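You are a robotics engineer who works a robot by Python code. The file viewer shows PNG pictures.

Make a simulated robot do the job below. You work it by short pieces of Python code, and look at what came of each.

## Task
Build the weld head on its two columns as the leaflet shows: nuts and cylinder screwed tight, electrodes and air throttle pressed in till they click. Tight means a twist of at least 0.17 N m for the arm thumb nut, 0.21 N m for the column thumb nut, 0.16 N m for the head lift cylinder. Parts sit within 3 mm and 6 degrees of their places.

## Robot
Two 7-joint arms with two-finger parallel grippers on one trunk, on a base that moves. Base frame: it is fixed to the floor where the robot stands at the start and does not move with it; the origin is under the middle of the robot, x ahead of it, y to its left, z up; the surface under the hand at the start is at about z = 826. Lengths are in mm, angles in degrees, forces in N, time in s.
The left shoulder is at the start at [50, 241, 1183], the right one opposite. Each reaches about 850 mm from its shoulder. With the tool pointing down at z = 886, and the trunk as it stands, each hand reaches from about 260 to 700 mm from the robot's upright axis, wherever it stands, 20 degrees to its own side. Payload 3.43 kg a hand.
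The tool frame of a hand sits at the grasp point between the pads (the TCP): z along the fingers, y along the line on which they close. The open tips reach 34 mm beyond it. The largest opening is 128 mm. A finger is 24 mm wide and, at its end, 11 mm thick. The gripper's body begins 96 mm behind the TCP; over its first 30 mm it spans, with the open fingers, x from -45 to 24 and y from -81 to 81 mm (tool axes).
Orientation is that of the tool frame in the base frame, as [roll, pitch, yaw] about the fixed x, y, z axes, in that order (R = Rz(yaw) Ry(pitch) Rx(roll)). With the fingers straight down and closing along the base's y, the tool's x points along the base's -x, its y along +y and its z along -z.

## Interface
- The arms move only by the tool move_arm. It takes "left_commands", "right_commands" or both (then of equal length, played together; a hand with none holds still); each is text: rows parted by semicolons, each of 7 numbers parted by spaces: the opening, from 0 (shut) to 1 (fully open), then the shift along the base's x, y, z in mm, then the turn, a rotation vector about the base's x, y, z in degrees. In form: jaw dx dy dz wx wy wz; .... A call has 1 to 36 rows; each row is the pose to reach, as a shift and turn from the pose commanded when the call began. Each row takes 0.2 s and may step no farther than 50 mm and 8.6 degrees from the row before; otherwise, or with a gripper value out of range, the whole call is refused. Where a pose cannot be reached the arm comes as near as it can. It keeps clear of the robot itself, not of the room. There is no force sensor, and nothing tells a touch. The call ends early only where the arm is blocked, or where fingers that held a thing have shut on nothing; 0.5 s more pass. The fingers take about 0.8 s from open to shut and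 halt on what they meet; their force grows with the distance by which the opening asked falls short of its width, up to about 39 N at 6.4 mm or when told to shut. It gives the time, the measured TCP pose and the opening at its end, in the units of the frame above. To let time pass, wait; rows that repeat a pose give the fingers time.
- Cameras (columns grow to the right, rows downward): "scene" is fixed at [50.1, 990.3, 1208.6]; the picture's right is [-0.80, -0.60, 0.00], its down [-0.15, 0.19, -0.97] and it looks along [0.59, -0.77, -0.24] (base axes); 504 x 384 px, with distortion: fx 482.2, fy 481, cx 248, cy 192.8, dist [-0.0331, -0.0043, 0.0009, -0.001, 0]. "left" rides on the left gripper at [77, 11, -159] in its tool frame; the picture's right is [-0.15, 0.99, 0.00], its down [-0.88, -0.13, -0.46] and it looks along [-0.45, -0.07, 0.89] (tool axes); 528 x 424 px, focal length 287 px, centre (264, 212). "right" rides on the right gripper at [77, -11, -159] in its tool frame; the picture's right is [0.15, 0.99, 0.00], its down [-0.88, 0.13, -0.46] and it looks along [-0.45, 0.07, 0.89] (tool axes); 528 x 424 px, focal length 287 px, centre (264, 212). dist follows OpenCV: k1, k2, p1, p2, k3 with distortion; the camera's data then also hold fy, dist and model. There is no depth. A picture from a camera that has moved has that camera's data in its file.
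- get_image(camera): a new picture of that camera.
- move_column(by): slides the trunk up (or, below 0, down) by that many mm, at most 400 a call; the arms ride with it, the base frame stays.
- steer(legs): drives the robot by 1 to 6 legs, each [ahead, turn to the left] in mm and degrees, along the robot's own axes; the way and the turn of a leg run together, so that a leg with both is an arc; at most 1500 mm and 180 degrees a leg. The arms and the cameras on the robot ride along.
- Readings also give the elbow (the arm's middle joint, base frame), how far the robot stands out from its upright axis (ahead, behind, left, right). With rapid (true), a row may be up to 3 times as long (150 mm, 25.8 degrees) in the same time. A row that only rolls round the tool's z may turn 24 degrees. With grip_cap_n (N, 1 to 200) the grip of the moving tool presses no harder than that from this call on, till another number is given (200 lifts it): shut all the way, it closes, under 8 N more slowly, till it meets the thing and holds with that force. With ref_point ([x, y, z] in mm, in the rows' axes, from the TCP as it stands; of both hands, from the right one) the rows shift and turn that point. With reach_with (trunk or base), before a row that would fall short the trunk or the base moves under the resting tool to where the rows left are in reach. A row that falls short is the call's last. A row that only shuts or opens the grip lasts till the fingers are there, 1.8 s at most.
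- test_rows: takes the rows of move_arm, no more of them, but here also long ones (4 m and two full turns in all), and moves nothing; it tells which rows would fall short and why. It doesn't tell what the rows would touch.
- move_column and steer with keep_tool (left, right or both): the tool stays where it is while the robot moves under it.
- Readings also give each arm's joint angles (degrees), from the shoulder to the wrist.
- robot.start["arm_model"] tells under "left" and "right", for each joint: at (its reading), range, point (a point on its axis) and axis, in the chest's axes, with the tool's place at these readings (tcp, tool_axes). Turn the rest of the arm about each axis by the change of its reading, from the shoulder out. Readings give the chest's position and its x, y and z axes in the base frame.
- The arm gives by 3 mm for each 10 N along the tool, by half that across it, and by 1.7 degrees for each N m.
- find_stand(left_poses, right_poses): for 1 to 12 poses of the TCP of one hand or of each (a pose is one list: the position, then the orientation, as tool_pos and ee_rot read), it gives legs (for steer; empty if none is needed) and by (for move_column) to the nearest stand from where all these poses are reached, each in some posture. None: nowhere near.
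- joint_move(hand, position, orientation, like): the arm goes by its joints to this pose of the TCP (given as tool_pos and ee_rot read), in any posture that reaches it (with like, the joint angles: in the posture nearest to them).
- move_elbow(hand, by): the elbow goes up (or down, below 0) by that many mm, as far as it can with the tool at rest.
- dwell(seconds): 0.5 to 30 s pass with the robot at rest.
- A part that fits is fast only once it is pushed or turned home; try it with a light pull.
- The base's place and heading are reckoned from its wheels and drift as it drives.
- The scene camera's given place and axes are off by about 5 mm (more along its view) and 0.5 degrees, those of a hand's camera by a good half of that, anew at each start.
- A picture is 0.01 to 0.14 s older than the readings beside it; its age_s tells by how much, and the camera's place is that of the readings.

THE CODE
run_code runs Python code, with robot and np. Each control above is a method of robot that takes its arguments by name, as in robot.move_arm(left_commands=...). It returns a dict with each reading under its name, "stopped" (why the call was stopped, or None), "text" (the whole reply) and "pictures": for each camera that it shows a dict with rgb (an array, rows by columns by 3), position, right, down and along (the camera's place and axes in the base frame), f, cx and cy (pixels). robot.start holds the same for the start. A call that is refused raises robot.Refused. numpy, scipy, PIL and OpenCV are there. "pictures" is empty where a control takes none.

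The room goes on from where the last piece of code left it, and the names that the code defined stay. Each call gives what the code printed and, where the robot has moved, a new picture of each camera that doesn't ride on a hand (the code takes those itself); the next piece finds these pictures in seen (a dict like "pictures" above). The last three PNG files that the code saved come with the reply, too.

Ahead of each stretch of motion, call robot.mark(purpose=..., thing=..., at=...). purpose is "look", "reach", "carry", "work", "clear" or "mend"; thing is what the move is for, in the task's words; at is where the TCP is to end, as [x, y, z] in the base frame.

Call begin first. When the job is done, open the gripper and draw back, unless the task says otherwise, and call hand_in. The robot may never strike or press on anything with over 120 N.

Request:
begin()

```text
The code runs in /workdir/runs/start0.
time: 0.0
left_tool_pos: [321.1, 301.0, 1192.7]
left_ee_rot: [-180.0, 0.0, -180.0]
left_finger_gap: 127.8
left_joint angles: [-4.9, 127.8, 35.2, 112.7, 135.8, -96.8, 39.4]
left_elbow: [82.2, 480.7, 1382.4]
right_tool_pos: [440.9, -0.8, 1113.5]
right_ee_rot: [180.0, -0.1, 180.0]
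right_finger_gap: 128.2
right_joint angles: [105.9, 9.9, -80.3, 81.7, -75.9, 104.2, -105.2]
right_elbow: [346.7, -274.1, 1270.5]
trunk travel left (down, up): [-354.0, 47.0]
robot x, y, heading: [0.1, -0.3, 0.3]
stands out: [486.0, 280.0, 554.0, 337.0]
chest position: [-0.5, -0.1, 1182.6]
chest axes: [[1.0, 0.0, 0.0], [0.0, 1.0, 0.0], [0.0, 0.0, 1.0]]
at 0 s; pictures: scene
```

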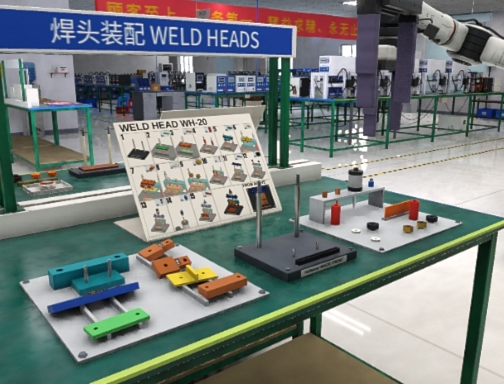

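```python
from PIL import Image
import cv2, json
print(robot.start.keys())
print(robot.start['text'])
print(robot.start['arm_model'])
def save(p,name,s=2,crop=None):
    im=p['rgb']
    if crop: im=im[crop[1]:crop[3],crop[0]:crop[2]]
    Image.fromarray(im).resize((int(im.shape[1]*s),int(im.shape[0]*s)),Image.LANCZOS).save(name)
P={}
for c in ['scene','left','right']:
    r=robot.get_image(camera=c)
    p=r['pictures'][c]; P[c]=p
    print({k:v for k,v in p.items() if k!='rgb'})
    save(p,c+'.png',3 if c=='scene' else 2.5)
```

```text
dict_keys(['stopped', 'text', 'time', 'left_tool_pos', 'left_ee_rot', 'left_finger_gap', 'left_joint angles', 'left_elbow', 'right_tool_pos', 'right_ee_rot', 'right_finger_gap', 'right_joint angles', 'right_elbow', 'trunk travel left (down, up)', 'robot x, y, heading', 'stands out', 'chest position', 'chest axes', 'pictures', 'arm_model'])
time: 0.0
left_tool_pos: [321.1, 301.0, 1192.7]
left_ee_rot: [-180.0, 0.0, -180.0]
left_finger_gap: 127.8
left_joint angles: [-4.9, 127.8, 35.2, 112.7, 135.8, -96.8, 39.4]
left_elbow: [82.2, 480.7, 1382.4]
right_tool_pos: [440.9, -0.8, 1113.5]
right_ee_rot: [180.0, -0.1, 180.0]
right_finger_gap: 128.2
right_joint angles: [105.9, 9.9, -80.3, 81.7, -75.9, 104.2, -105.2]
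right_elbow: [346.7, -274.1, 1270.5]
trunk travel left (down, up): [-354.0, 47.0]
robot x, y, heading: [0.1, -0.3, 0.3]
stands out: [486.0, 280.0, 554.0, 337.0]
chest position: [-0.5, -0.1, 1182.6]
chest axes: [[1.0, 0.0, 0.0], [0.0, 1.0, 0.0], [0.0, 0.0, 1.0]]
{'left': {'at': [-4.91, 127.8, 35.17, 112.73, 135.76, -96.76, 39.44], 'range': [[-66.0, 170.0], [-23.0, 147.0], [-147.0, 147.0], [2.0, 144.0], [-164.0, 164.0], [-115.0, 115.0], [-172.0, 172.0]], 'point': [[50.0, 176.7, 0.0], [50.0, 241.1, 0.0], [54.9, 314.6, 56.8], [83.3, 479.0, 197.0], [164.5, 430.3, 222.5], [321.0, 301.6, 246.5], [321.0, 301.6, 191.5]], 'axis': [[0.0, -1.0, 0.0], [0.9963, 0.0, -0.0856], [-0.0525, -0.7902, -0.6107], [0.5186, 0.501, -0.6928], [-0.7669, 0.6309, -0.1178], [-0.6353, -0.7722, 0.0], [0.0, 0.0, 1.0]], 'slides': [False, False, False, False, False, False, False], 'tcp': [321.0, 301.6, 10.5], 'tool_axes': [[-1.0, 0.0, 0.0], [0.0, 1.0, 0.0], [0.0, 0.0, -1.0]]}, 'right': {'at': [105.87, 9.94, -80.25, 81.68, -75.94, 104.25, -105.15], 'range': [[-66.0, 170.0], [-23.0, 147.0], [-147.0, 147.0], [2.0, 144.0], [-164.0, 164.0], [-115.0, 115.0], [-172.0, 172.0]], 'point': [[50.0, -176.8, 0.0], [50.0, -241.2, 0.0], [138.1, -257.2, 25.1], [346.1, -275.2, 87.7], [388.8, -191.6, 116.0], [440.4, -0.8, 166.3], [440.4, -0.8, 111.3]], 'axis': [[0.0, -1.0, 0.0], [0.2735, 0.0, -0.9619], [0.9474, -0.1726, 0.2694], [-0.2976, -0.1668, 0.94], [0.2531, 0.9356, 0.2461], [-0.9652, 0.2614, -0.0008], [0.0007, -0.0002, -1.0]], 'slides': [False, False, False, False, False, False, False], 'tcp': [440.6, -0.8, -69.7], 'tool_axes': [[-1.0, 0.0, -0.0007], [0.0, 1.0, -0.0002], [0.0007, -0.0002, -1.0]]}}
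{'position': array([  50.1,  990.3, 1208.6]), 'right': array([-0.7963, -0.6049,  0.    ]), 'down': array([-0.1479,  0.1947, -0.9697]), 'along': array([ 0.5865, -0.7721, -0.2445]), 'f': 482.2, 'cx': 248.0, 'cy': 192.8, 'fy': 481.0, 'dist': array([-0.0331, -0.0043,  0.0009, -0.001 ,  0.    ]), 'model': 'radial', 'age_s': 0.052}
{'position': array([ 244.1,  312.8, 1352.2]), 'right': array([0.1456, 0.9893, 0.0012]), 'down': array([ 0.8809, -0.1301,  0.455 ]), 'along': array([ 0.4503, -0.0653, -0.8904]), 'f': 287.2, 'cx': 264.0, 'cy': 212.0, 'age_s': 0.052}
{'position': array([ 363.8,  -12.3, 1271.2]), 'right': array([-1.471e-01,  9.891e-01,  4.000e-04]), 'down': array([0.8804, 0.1307, 0.4558]), 'along': array([ 0.4508,  0.0675, -0.8901]), 'f': 287.2, 'cx': 264.0, 'cy': 212.0, 'age_s': 0.044}
at 0 s; pictures: scene.png, left.png, right.png
```

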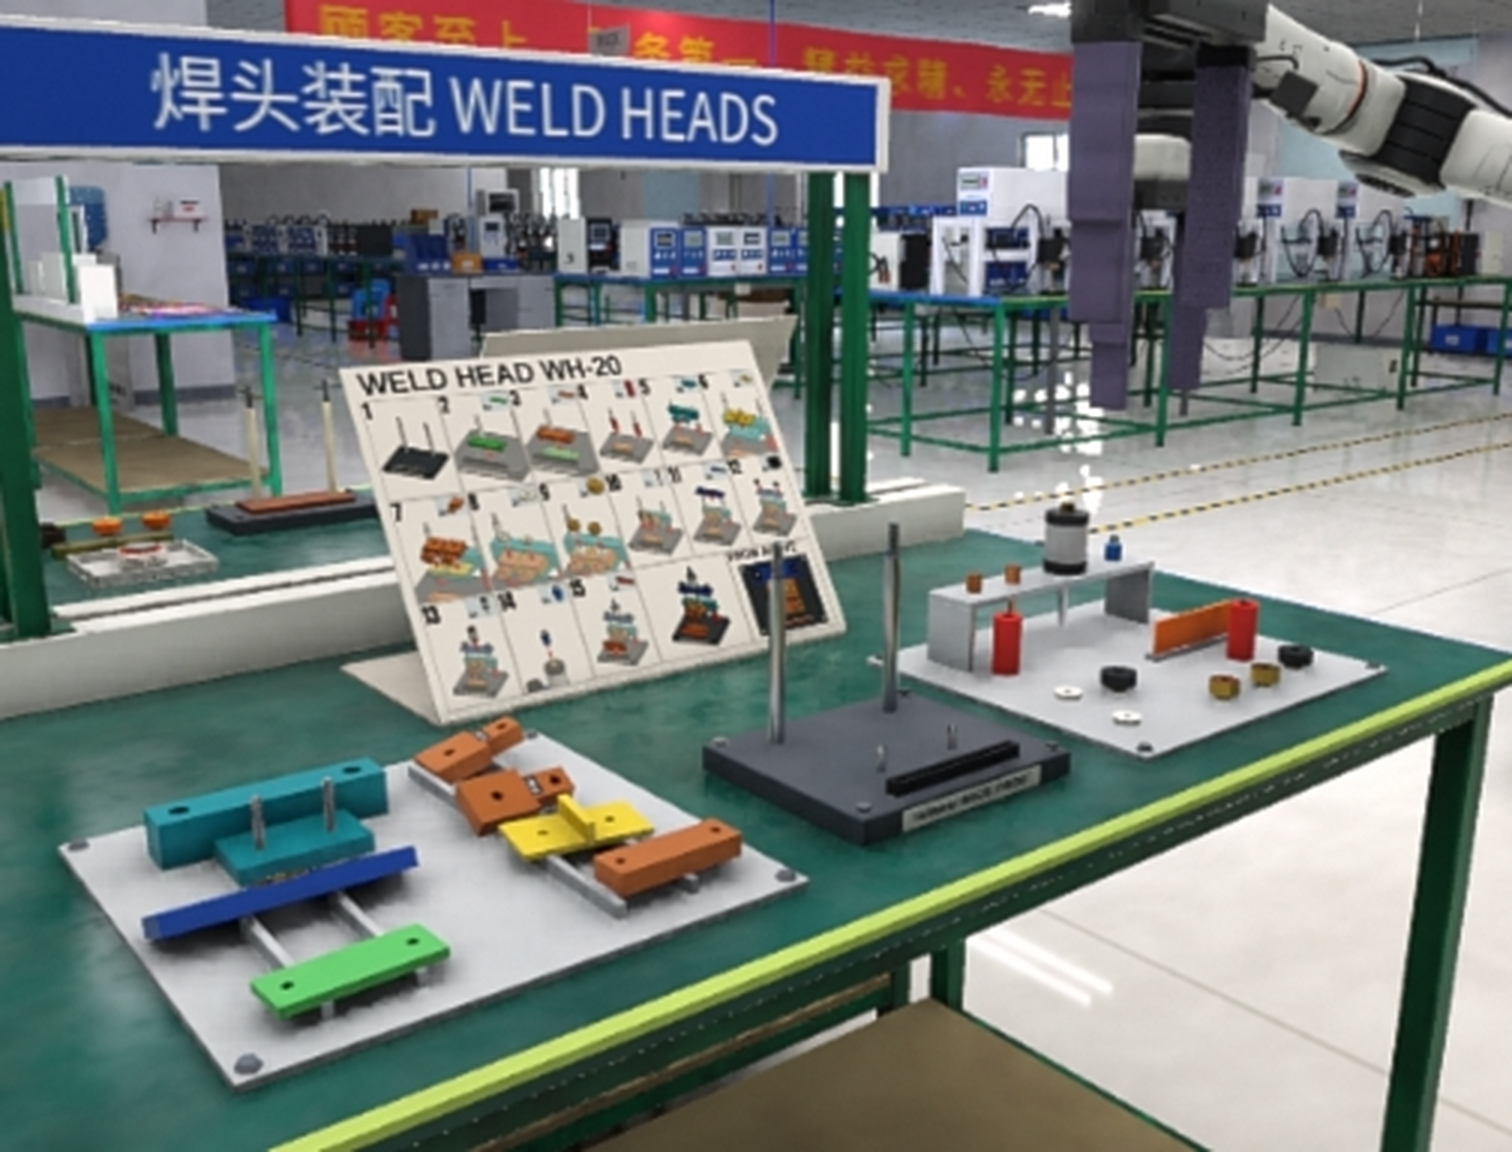

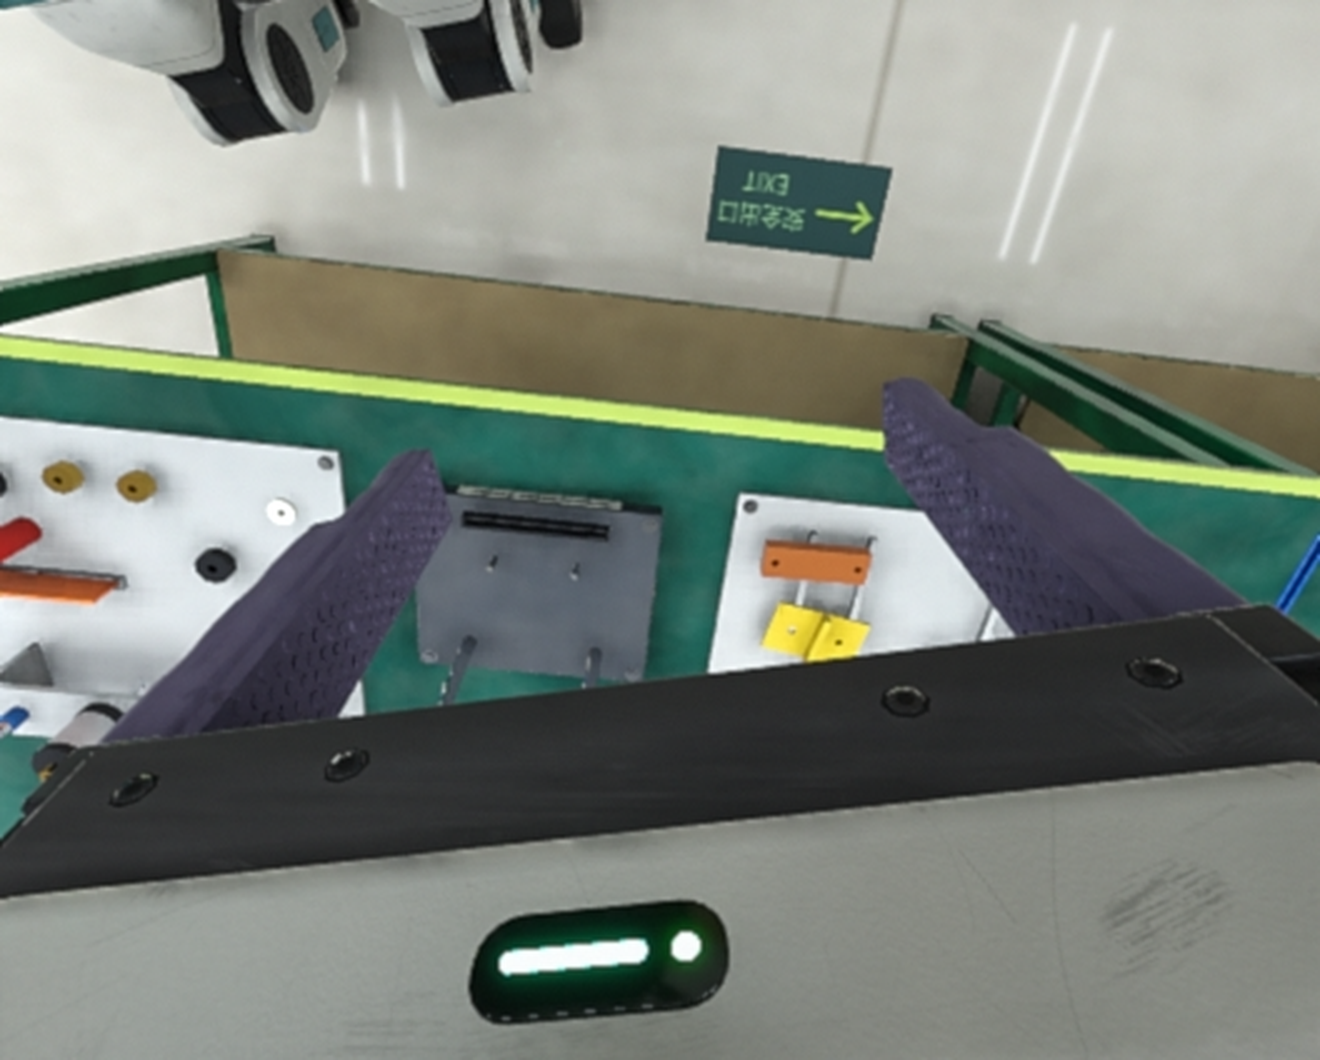

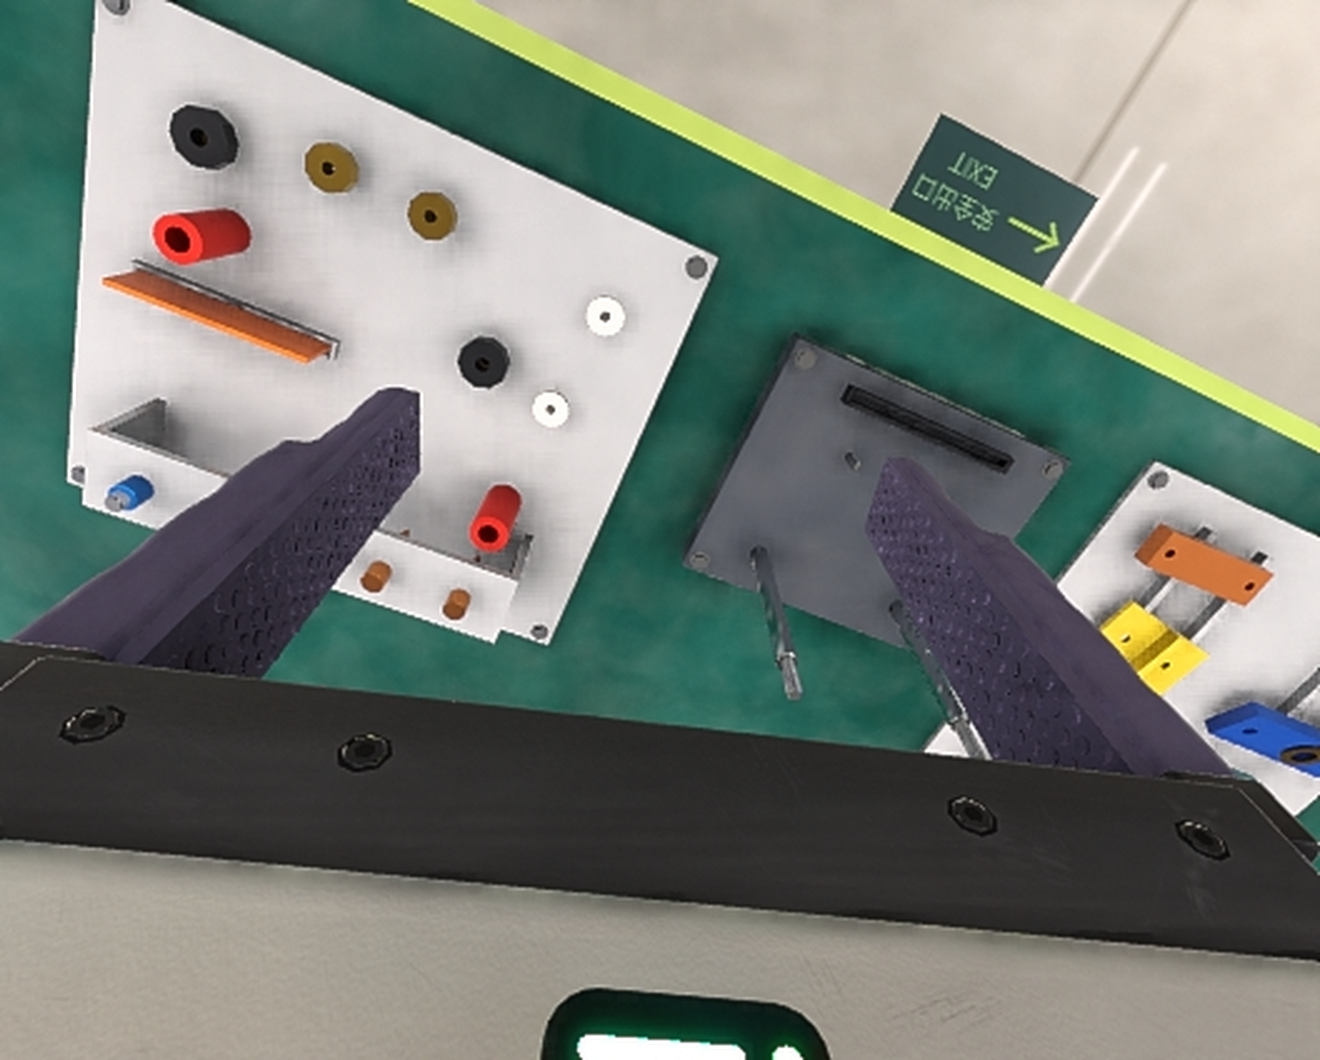

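```python
from scipy.spatial.transform import Rotation as Rot
def ray(p,u,v):
    fx=p['f']; fy=p.get('fy',fx)
    if 'dist' in p and p['dist'] is not None:
        K=np.array([[fx,0,p['cx']],[0,fy,p['cy']],[0,0,1.]])
        x,y=cv2.undistortPoints(np.array([[[u,v]]],float),K,np.array(p['dist'],float))[0,0]
    else: x,y=(u-p['cx'])/fx,(v-p['cy'])/fy
    d=x*p['right']+y*p['down']+p['along']
    return np.array(p['position'],float),d/np.linalg.norm(d)
def onz(p,u,v,z):
    o,d=ray(p,u,v); return o+d*(z-o[2])/d[2]
def proj(p,X):
    X=np.atleast_2d(np.array(X,float))-p['position']
    x=X@p['right']/(X@p['along']); y=X@p['down']/(X@p['along'])
    if 'dist' in p:
        k1,k2,p1,p2,k3=p['dist']; r2=x*x+y*y; k=1+k1*r2+k2*r2*r2
        x,y=x*k+2*p1*x*y+p2*(r2+2*x*x),y*k+p1*(r2+2*y*y)+2*p2*x*y
    return np.stack([p['cx']+p['f']*x,p['cy']+p.get('fy',p['f'])*y],-1).squeeze()
def tri(obs):
    A=np.zeros((3,3));b=np.zeros(3);rs=[ray(*o) for o in obs]
    for o,d in rs:
        M=np.eye(3)-np.outer(d,d);A+=M;b+=M@o
    X=np.linalg.solve(A,b)
    return X.round(1),[round(float(np.linalg.norm(np.cross(X-o,d))),1) for o,d in rs]
np.set_printoptions(suppress=True,precision=2)
S,L0,R0=P['scene'],P['left'],P['right']
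s=lambda u,v:(S,u/3,v/3)
l=lambda u,v:(L0,u/2.5,v/2.5)
r_=lambda u,v:(R0,u/2.5,v/2.5)
print('washer',tri([s(1127,716),l(281,512),r_(605,316)]))
print('black',tri([s(1119,671),l(213,567),r_(483,364)]))
print('colR base',tri([s(890,709),l(469,641),r_(758,552)]))
print('colL base',tri([s(777,740),l(595,652),r_(897,608)]))
print('colR top',tri([s(894,524),r_(794,694)]))
print('pinR',tri([s(952,747),l(495,559),r_(850,457)]))
print('orange hole',tri([s(716,826),l(775,563),r_(1170,553)]))
print('orange hole',tri([s(618,860),l(859,567),r_(1249,587)]))
for n,(u,v) in dict(lfBL=(441,724),lfBR=(846,633),back=(342,665),t1=(237,1087),t2=(808,880),t3=(59,848),e1=(290,1150),e2=(1510,660)).items(): print(n,onz(*s(u,v),826))
src=np.float32([[340,368],[750,340],[846,633],[441,724]])/3-0.5
H=cv2.getPerspectiveTransform(src,np.float32([[0,0],[1400,0],[1400,1000],[0,1000]]))
acc=np.mean([robot.get_image(camera='scene')['pictures']['scene']['rgb'].astype(float) for i in range(6)],0).astype(np.uint8)
Image.fromarray(cv2.warpPerspective(acc,H,(1400,1000),flags=cv2.INTER_CUBIC)).save('leaf.png')
save({'rgb':acc},'a.png',6,(10,225,280,375))
save({'rgb':acc},'b.png',6,(225,155,475,295))
```

```text
washer (array([450.3, -29.8, 829.9]), [3.5, 4.2, 2.9])
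black (array([486.5, -98.1, 841.4]), [4.1, 5.3, 3.3])
colR base (array([590.1,  92. , 839.6]), [4.0, 3.8, 2.5])
colL base (array([618.7, 199.2, 840.1]), [3.9, 4.4, 2.1])
colR top (array([592.7,  91. , 985.6]), [1.6, 1.6])
pinR (array([512.5, 135.4, 840.4]), [3.3, 3.3, 2.2])
orange hole (array([544.4, 362.4, 850.9]), [4.4, 3.5, 2.1])
orange hole (array([561.3, 430.2, 848.9]), [5.0, 5.0, 2.0])
lfBL [875.29 291.26 826.  ]
lfBR [ 764.06 -108.26  826.  ]
back [1060.22  242.13  826.  ]
t1 [579.87 672.   826.  ]
t2 [495.01 341.91 826.  ]
t3 [891.29 589.65 826.  ]
e1 [522.28 685.26 826.  ]
e2 [ 243.56 -394.94  826.  ]
at 0 s; pictures: leaf.png, a.png, b.png
```

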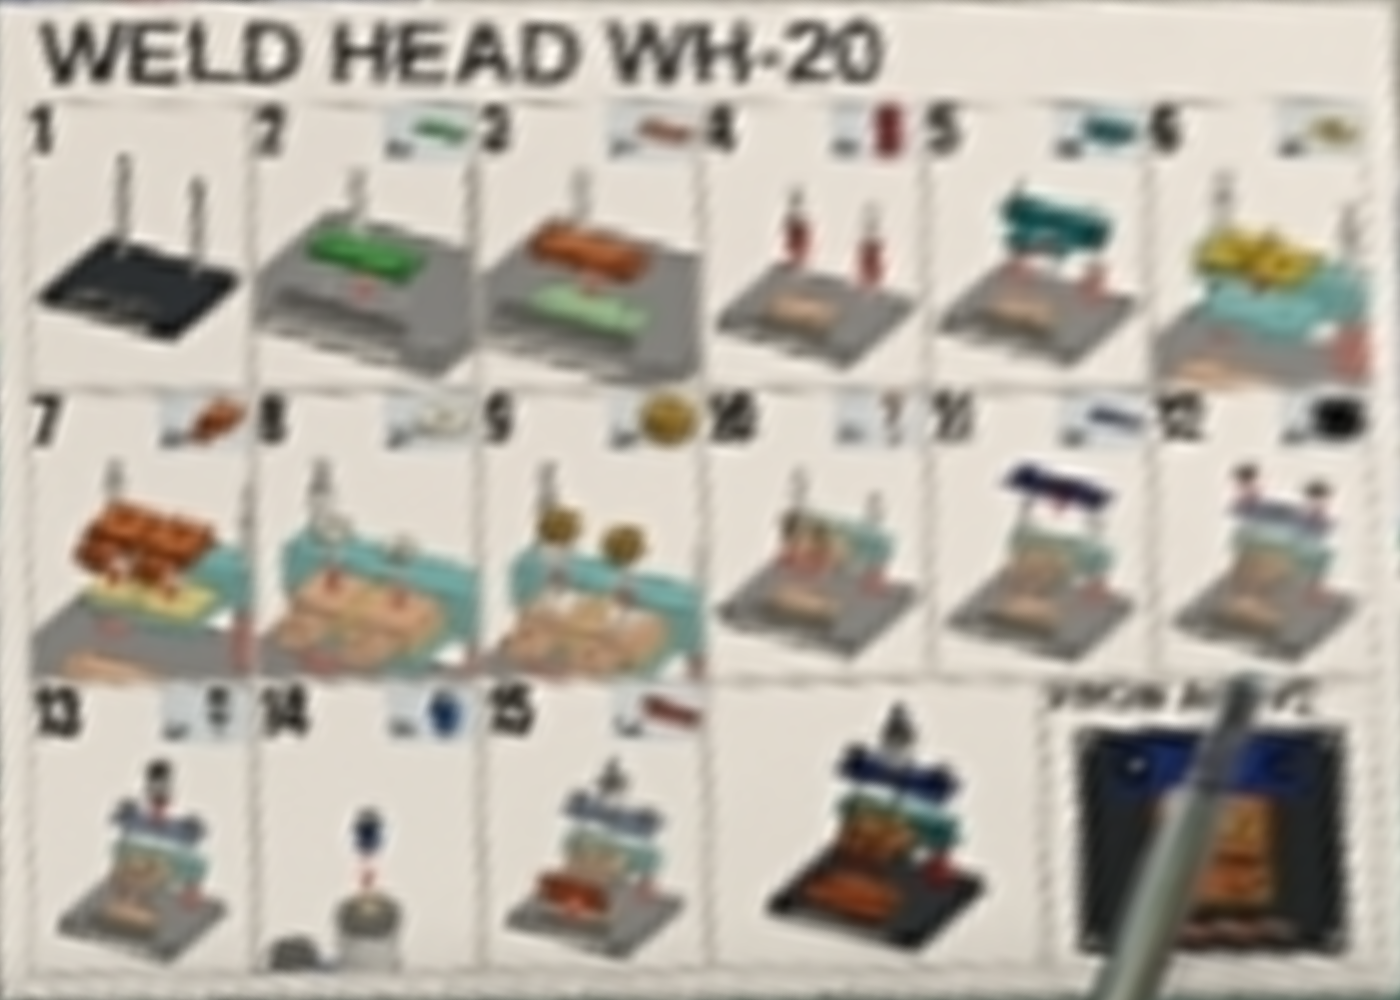

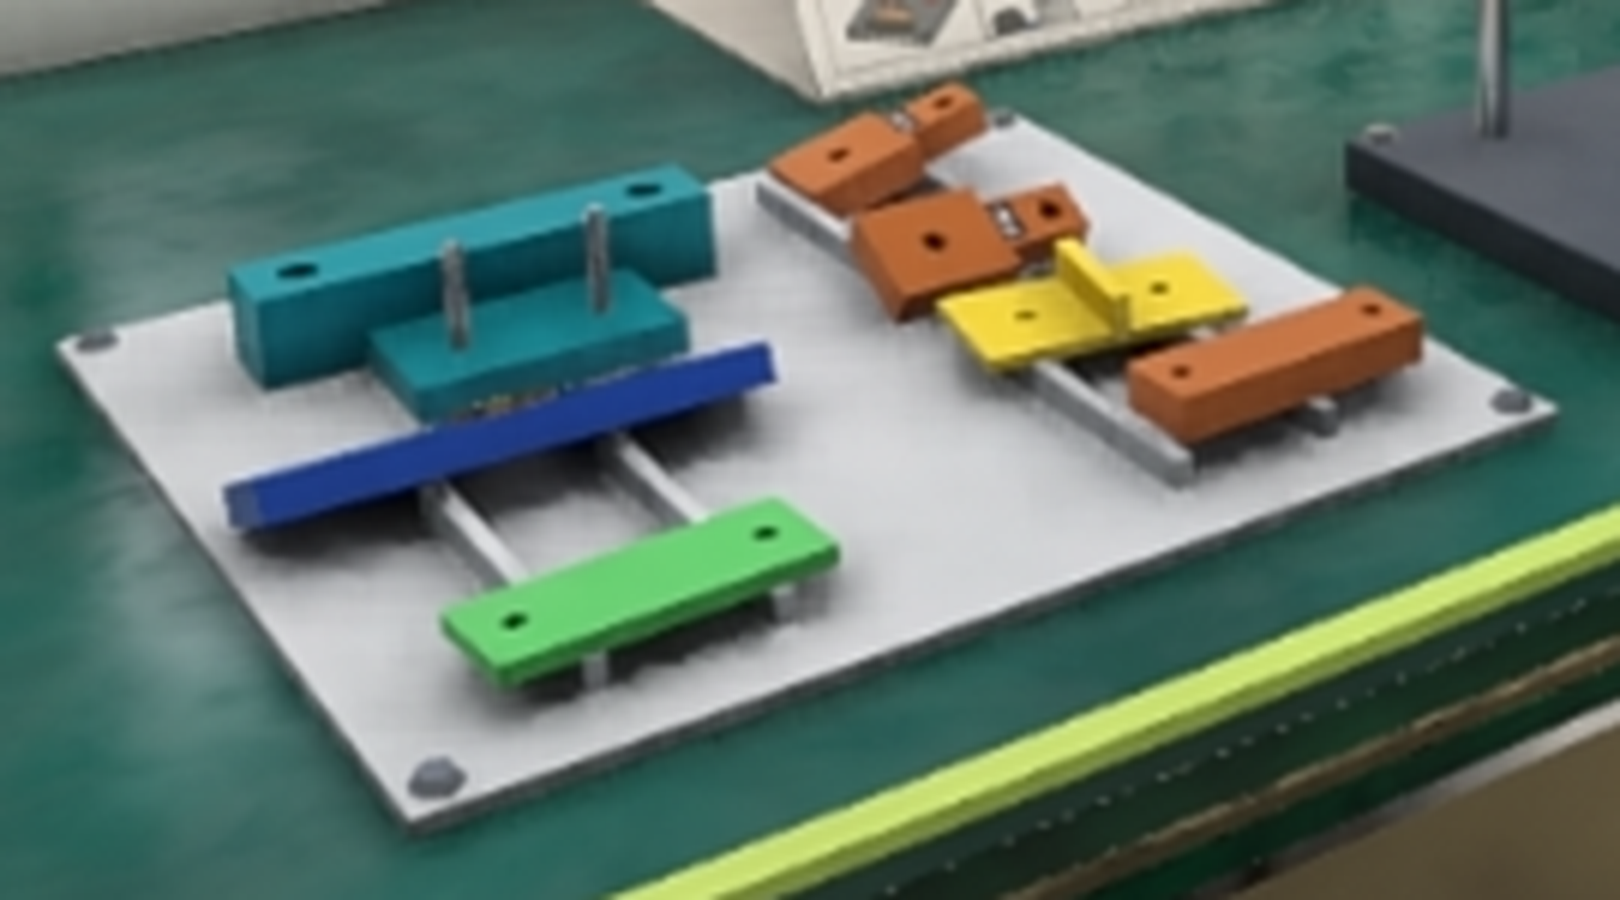

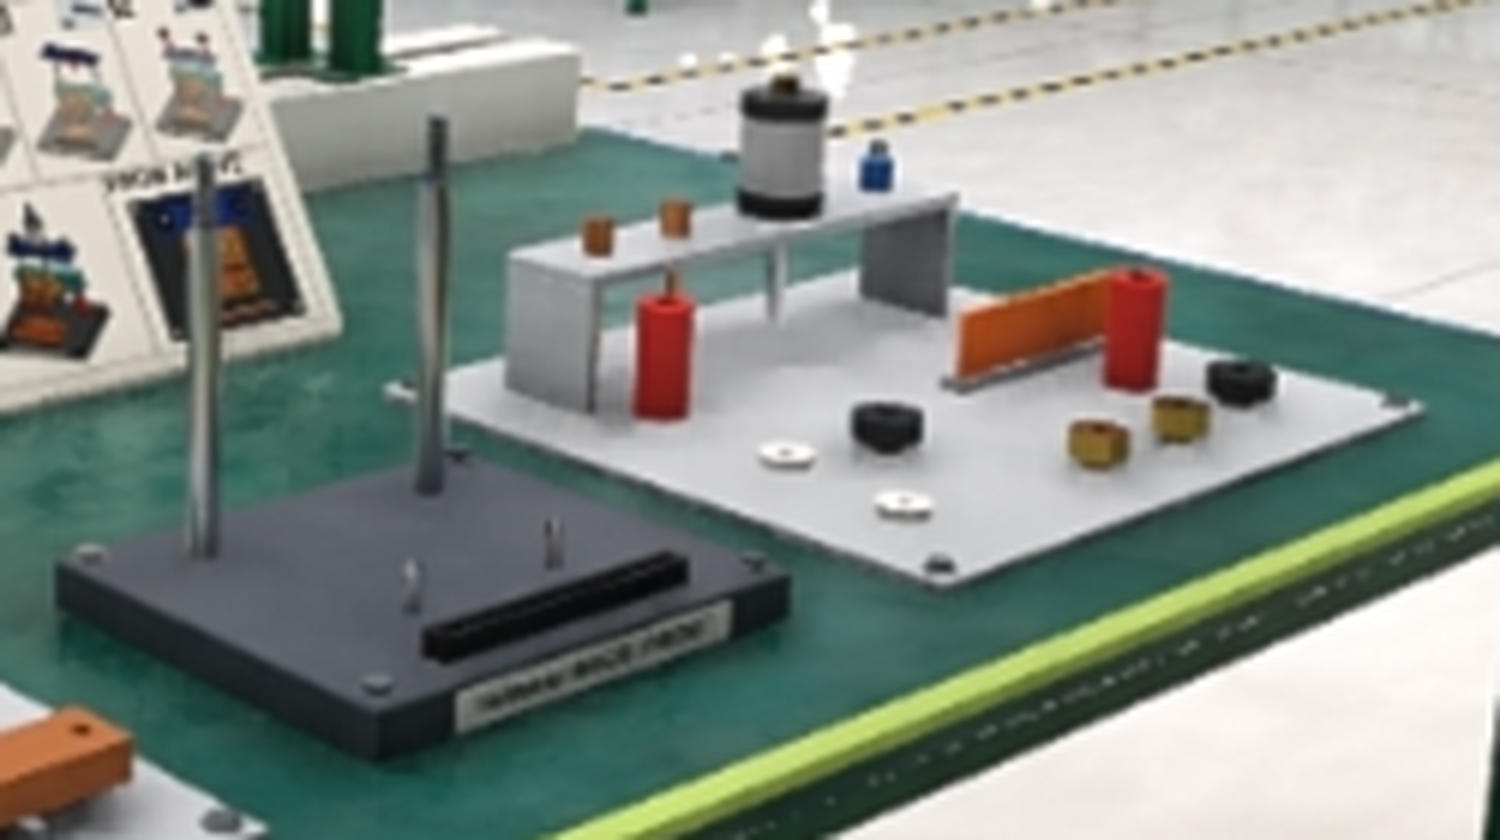

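```python
th=np.radians(-14.5); U=np.array([np.cos(th),np.sin(th),0]); V=np.array([-np.sin(th),np.cos(th),0])
uv=lambda X:np.array([X@U,X@V,X[2]]).round(0)
pts=dict(green=onz(*s(350,962),845),blue=onz(*s(280,885),850),teal=onz(*s(265,790),865),yellow=onz(*s(575,826),845),bar=onz(*s(667,843),850),arm1=onz(*s(515,790),850),arm2=onz(*s(470,745),850),
 redA=onz(*r_(488,533),875),redB=onz(*r_(177,238),875),blackB=onz(*r_(200,137),842),brass=onz(*r_(329,168),842),thr=onz(*r_(120,500),905),el=onz(*r_(453,610),895),guard=onz(*r_(205,322),860),slot=onz(*r_(927,427),848),wash=onz(*r_(605,316),832),colL=np.array([618.7,199.2,985]),colR=np.array([590,92,985.]))
for k,v in pts.items(): print(k,v.round(0),uv(v))
print('edge',uv(onz(*r_(480,0),826)),uv(onz(*r_(1320,425),826)),uv(onz(*l(0,338),826)),uv(onz(*l(1320,478),826)))
o=[180,0,165.5]
lp=[list(pts[k]+[0,0,25])+o for k in ['green','teal','bar','arm2','colL','colR']]
rp=[list(pts[k]+[0,0,25])+o for k in ['blackB','thr','el','slot','wash','colL','colR']]+[[604,146,1100]+o]
print(robot.find_stand(left_poses=[[float(x) for x in p] for p in lp],right_poses=[[float(x) for x in p] for p in rp])['text'])
```

```text
green [603. 589. 845.] [436. 721. 845.]
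blue [695. 564. 850.] [531. 720. 850.]
teal [786. 509. 865.] [634. 689. 865.]
yellow [629. 399. 845.] [509. 544. 845.]
bar [561. 393. 850.] [445. 520. 850.]
arm1 [691. 390. 850.] [571. 550. 850.]
arm2 [775. 352. 850.] [662. 534. 850.]
redA [582. -88. 875.] [586.  61. 875.]
redB [ 434. -252.  875.] [ 484. -135.  875.]
blackB [ 388. -252.  842.] [ 438. -147.  842.]
brass [ 392. -186.  842.] [427. -82. 842.]
thr [ 575. -287.  905.] [ 629. -134.  905.]
el [ 629. -103.  895.] [635.  57. 895.]
guard [ 480. -252.  860.] [ 528. -124.  860.]
slot [483. 172. 848.] [425. 288. 848.]
wash [449. -33. 832.] [443.  81. 832.]
colL [619. 199. 985.] [549. 348. 985.]
colR [590.  92. 985.] [548. 237. 985.]
edge [323. -33. 826.] [328. 533. 826.] [321. -98. 826.] [324. 910. 826.]
legs: None
by: None
at 0 s; pictures: scene
```

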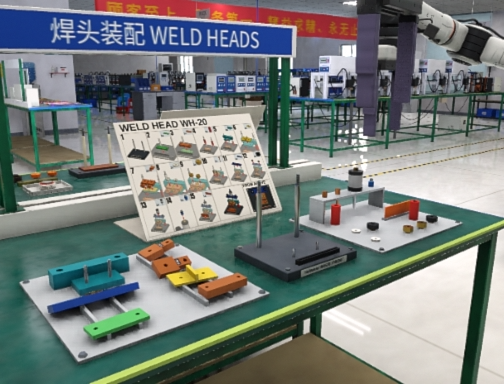

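```python
from scipy.optimize import least_squares
AM=robot.start['arm_model']
def rv(a,t):
    a=np.asarray(a,float);a=a/np.linalg.norm(a);K=np.array([[0,-a[2],a[1]],[a[2],0,-a[0]],[-a[1],a[0],0]])
    return np.eye(3)+np.sin(t)*K+(1-np.cos(t))*K@K
def fk(h,q,elb=False):
    m=AM[h];R=np.eye(3);t=np.zeros(3)
    for i in range(7):
        Ri=rv(m['axis'][i],np.radians(q[i]-m['at'][i]));p=np.array(m['point'][i])
        if i==3: e=R@p+t
        t=t+R@(p-Ri@p);R=R@Ri
    out=(R@np.array(m['tcp'])+t,R@np.array(m['tool_axes']).T)
    return out+(e,) if elb else out
def Rdown(yaw): return rv([0,0,1],np.radians(yaw))@np.diag([-1.,1,-1])
def ik(h,p,R,q0,w=0.02):
    rg=np.array(AM[h]['range']);q0=np.clip(q0,rg[:,0]+2.1,rg[:,1]-2.1)
    def f(q):
        a,B=fk(h,q);return np.r_[a-p,300*Rot.from_matrix(B@R.T).as_rotvec(),w*(q-q0)]
    r=least_squares(f,q0,bounds=(rg[:,0]+2,rg[:,1]-2),max_nfev=60)
    return r.x.round(0),round(float(np.linalg.norm(r.fun[:6])),1)
qL=np.array(robot.start['left_joint angles']);qR=np.array(robot.start['right_joint angles'])
for u0 in [100]:
  c=np.array([u0,292,1182.6])
  for h,ks,q0 in [('left',['green','teal','blue','bar','arm2','colL','colR','slot'],qL),('right',['blackB','thr','el','slot','wash','colL','colR'],qR)]:
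    for k in ks:
        print(u0,h,k,uv(pts[k])-c,*ik(h,uv(pts[k])+[0,0,25]-c,Rdown(0),q0))
    print(h,'top',*ik(h,np.array([548,292,1120])-c,Rdown(0),q0))
print(robot.find_stand(left_poses=[[float(x) for x in p] for p in lp])['text'])
print(robot.find_stand(right_poses=[[float(x) for x in p] for p in rp])['text'])
```

```text
100 left green [ 336.   429.  -337.6] [-10.  87.  -3. 118.  81. -80.  28.] 0.1
100 left teal [ 534.   397.  -317.6] [-64. 139.  30.  74. 126. -59.  12.] 0.0
100 left blue [ 431.   428.  -332.6] [-50. 121.  21.  98. 108. -56.  22.] 0.0
100 left bar [ 345.   228.  -332.6] [-55. 138.  32. 128.  93. -50.  72.] 0.0
100 left arm2 [ 562.   242.  -332.6] [-64. 145.  39.  88. 116. -53.  36.] 50.4
100 left colL [ 449.    56.  -197.6] [-64. 145.  72. 109. 109. -73.  69.] 66.5
100 left colR [ 448.   -55.  -197.6] [-64. 145.  74. 114. 108. -64.  75.] 148.4
100 left slot [ 325.    -4.  -334.6] [-64. 145.  56. 132.  93. -50.  90.] 122.5
left top [-64. 145.  88. 106. 113. -84.  72.] 107.0
100 right blackB [ 338.  -439.  -340.6] [  85.   90. -101.  116.  -97.   76. -153.] 0.0
100 right thr [ 529.  -426.  -277.6] [  89.   57.  -92.   73.  -90.   87. -164.] 0.0
100 right el [ 535.  -235.  -287.6] [  88.   40.  -92.   82.  -91.   87. -137.] 0.0
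100 right slot [ 325.    -4.  -334.6] [  82.   15.  -97.  113. -100.   85.  -81.] 0.0
100 right wash [ 343.  -211.  -350.6] [  82.   56. -100.  127. -104.   80. -107.] 0.0
100 right colL [ 449.    56.  -197.6] [  97.    2.  -87.   77.  -84.   94. -104.] 0.0
100 right colR [ 448.   -55.  -197.6] [  96.   21.  -86.   94.  -84.   95. -106.] 0.0
right top [ 107.    9.  -80.   79.  -76.  105. -107.] 0.0
legs: [[0.0, 76.0], [309.2, 0.0], [0.0, -136.0]]
by: 0.0
legs: [[0.0, 71.6], [237.2, 0.0], [0.0, -56.6]]
by: 0.0
at 0 s; pictures: scene
```

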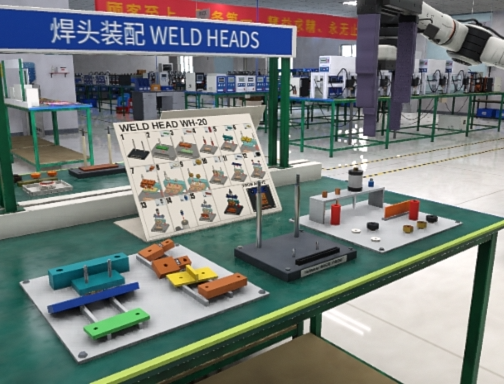

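```python
q0=np.array([90,50,-90,100,90,-90,40.])
for u0 in [90]:
  c=np.array([u0,292,1182.6])
  for k in ['green','teal','blue','bar','arm2','colL','colR','slot']:
        print(u0,k,uv(pts[k])-c,*ik('left',uv(pts[k])+[0,0,25]-c,Rdown(0),q0))
# leaflet plane
BL=onz(*s(441,724),828);BR=onz(*s(846,633),828);print(uv(BL),uv(BR))
def onplane(p,u,v,p0,n):
    o,d=ray(p,u,v);return o+d*((p0-o)@n)/(d@n)
ev=(BL-BR)/np.linalg.norm(BL-BR)
TL=onplane(*s(340,368),BL,ev);TR=onplane(*s(750,340),BR,ev);print(uv(TL),uv(TR))
print('post',uv(onz(*s(852,500),880)),'sign',uv(onplane(*s(880,170),onz(*s(852,500),880),U)))
```

```text
90 green [ 346.   429.  -337.6] [ 83.  88. -97. 116.  83. -77.  28.] 0.0
90 teal [ 544.   397.  -317.6] [ 84.  52. -92.  71.  89. -83.  19.] 0.0
90 blue [ 441.   428.  -332.6] [ 83.  72. -94.  96.  87. -79.  24.] 0.0
90 bar [ 355.   228.  -332.6] [ 81.  59. -95. 126.  79. -83.  68.] 0.0
90 arm2 [ 572.   242.  -332.6] [ 83.  34. -92.  68.  87. -83.  35.] 0.0
90 colL [ 459.    56.  -197.6] [ 97.  21. -87.  92.  97. -95.  71.] 0.0
90 colR [ 458.   -55.  -197.6] [ 97.   1. -87.  75.  96. -95.  74.] 0.0
90 slot [ 335.    -4.  -334.6] [ 79.  14. -93. 110.  78. -88.  97.] 0.0
[769. 504. 828.] [762.  91. 828.]
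[ 925.  501. 1089.] [ 910.   88. 1091.]
post [1043. -172.  880.] sign [1043. -207. 1260.]
at 0 s; pictures: none, as the robot has not moved
```

```python
robot.mark(purpose='reach',thing='stand in front of the weld head base',at=[587,150,1113])
r=robot.steer(legs=[[0,75.2],[202,0],[141,-90]])
print(r['text'])
for c in ['left','right']:
    p=robot.get_image(camera=c)['pictures'][c];P[c+'1']=p;save(p,c+'.png',2.5)
```

```text
time: 12.7
left_tool_pos: [478.3, 538.7, 1194.1]
left_ee_rot: [-180.0, 0.0, 175.6]
left_finger_gap: 127.8
left_joint angles: [-4.9, 127.8, 35.1, 112.7, 135.8, -96.8, 39.4]
left_elbow: [255.6, 733.6, 1381.4]
right_tool_pos: [575.0, 228.3, 1113.4]
right_ee_rot: [-180.0, 0.0, 175.7]
right_finger_gap: 128.2
right_joint angles: [105.8, 10.0, -80.2, 81.7, -76.0, 104.2, -105.1]
right_elbow: [459.1, -36.3, 1269.7]
trunk travel left (down, up): [-354.0, 47.0]
robot x, y, heading: [140.1, 257.7, -4.2]
stands out: [485.0, 280.0, 554.0, 337.0]
chest position: [135.0, 262.3, 1182.8]
chest axes: [[0.9971, -0.0759, 0.0], [0.0759, 0.9971, 0.0], [0.0, 0.0, 1.0]]
stopped in leg 3: the robot was blocked (the scanner: something stands in the base's way); the commanded pose is now the measured one
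at 13 s; pictures: scene, left.png, right.png
```

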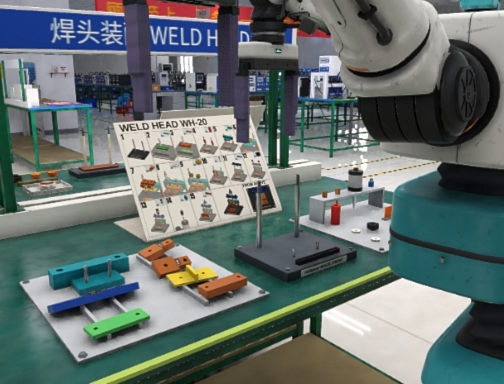

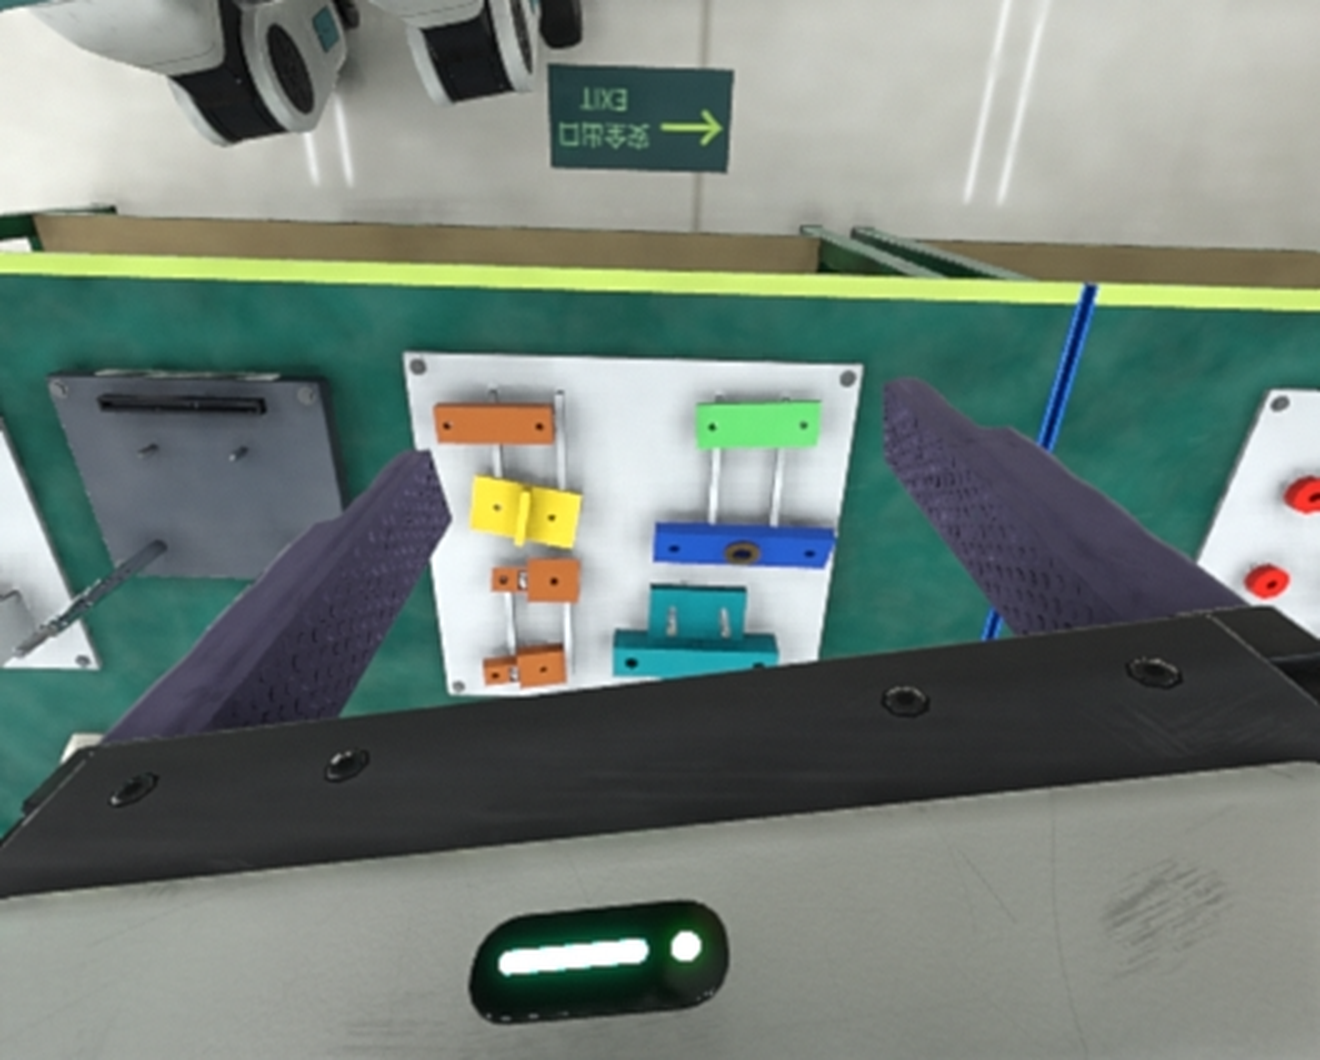

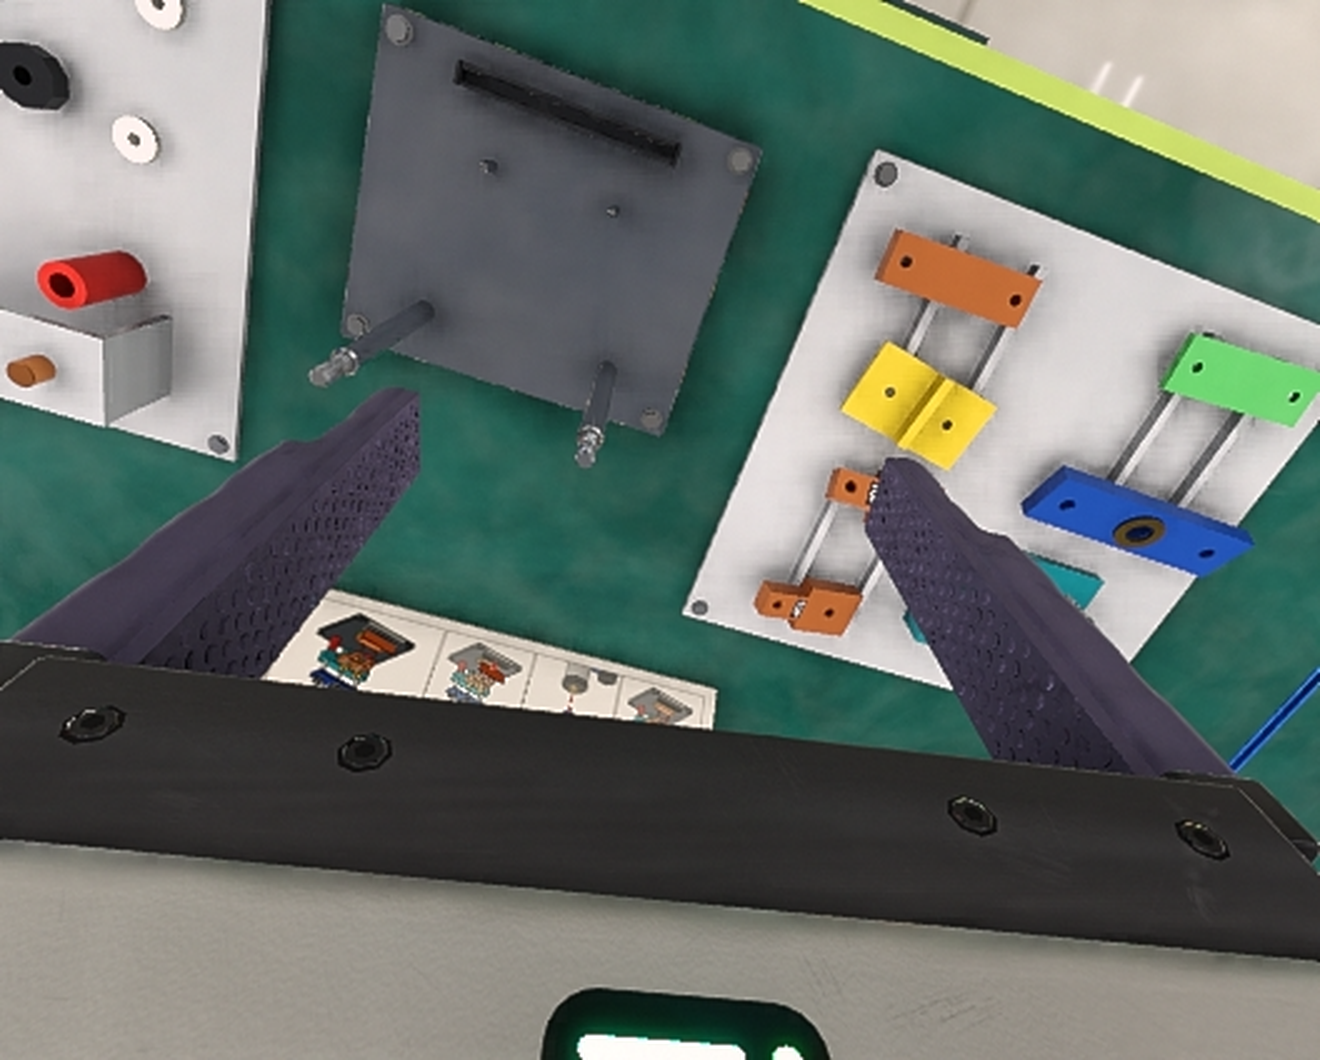

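```python
from PIL import ImageDraw
def zoom(p,name,box,sc=6,marks=None,grid=True,gamma=1.0,lines=None):
    x0,y0,x1,y1=[int(round(b)) for b in box]
    a=p['rgb']
    if gamma!=1: a=(255*(a/255.)**gamma).astype(np.uint8)
    im=Image.fromarray(a).crop((x0,y0,x1,y1)).resize((int((x1-x0)*sc),int((y1-y0)*sc)),Image.BICUBIC)
    d=ImageDraw.Draw(im); T=lambda u,v:((u-x0+.5)*sc,(v-y0+.5)*sc)
    if grid:
        st=10 if sc>=5 else 20
        for u in range((x0//st+1)*st,x1,st): d.line([T(u,y0-1),T(u,y0+8/sc)],fill=(255,0,255));d.text((T(u,0)[0]-8,10),str(u),fill=(255,0,255))
        for v in range((y0//st+1)*st,y1,st): d.line([T(x0-1,v),T(x0+8/sc,v)],fill=(255,0,255));d.text((12,T(0,v)[1]-5),str(v),fill=(255,0,255))
    for m in (marks if marks is not None else []):
        x,y=T(*m);d.line([x-6,y,x+6,y],fill=(255,0,255));d.line([x,y-6,x,y+6],fill=(255,0,255))
    for ln in (lines or []):
        d.line([T(*q) for q in ln],fill=(0,255,255))
    if name: im.save(name)
    return im
L1,R1=P['left1'],P['right1']; S1=seen['scene']
zoom(L1,'a.png',(155,130,355,290),7)
zoom(R1,'b.png',(270,50,528,285),5)
zoom(S1,'c.png',(20,225,260,350),6)
```

```text
at 13 s; pictures: a.png, b.png, c.png
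```

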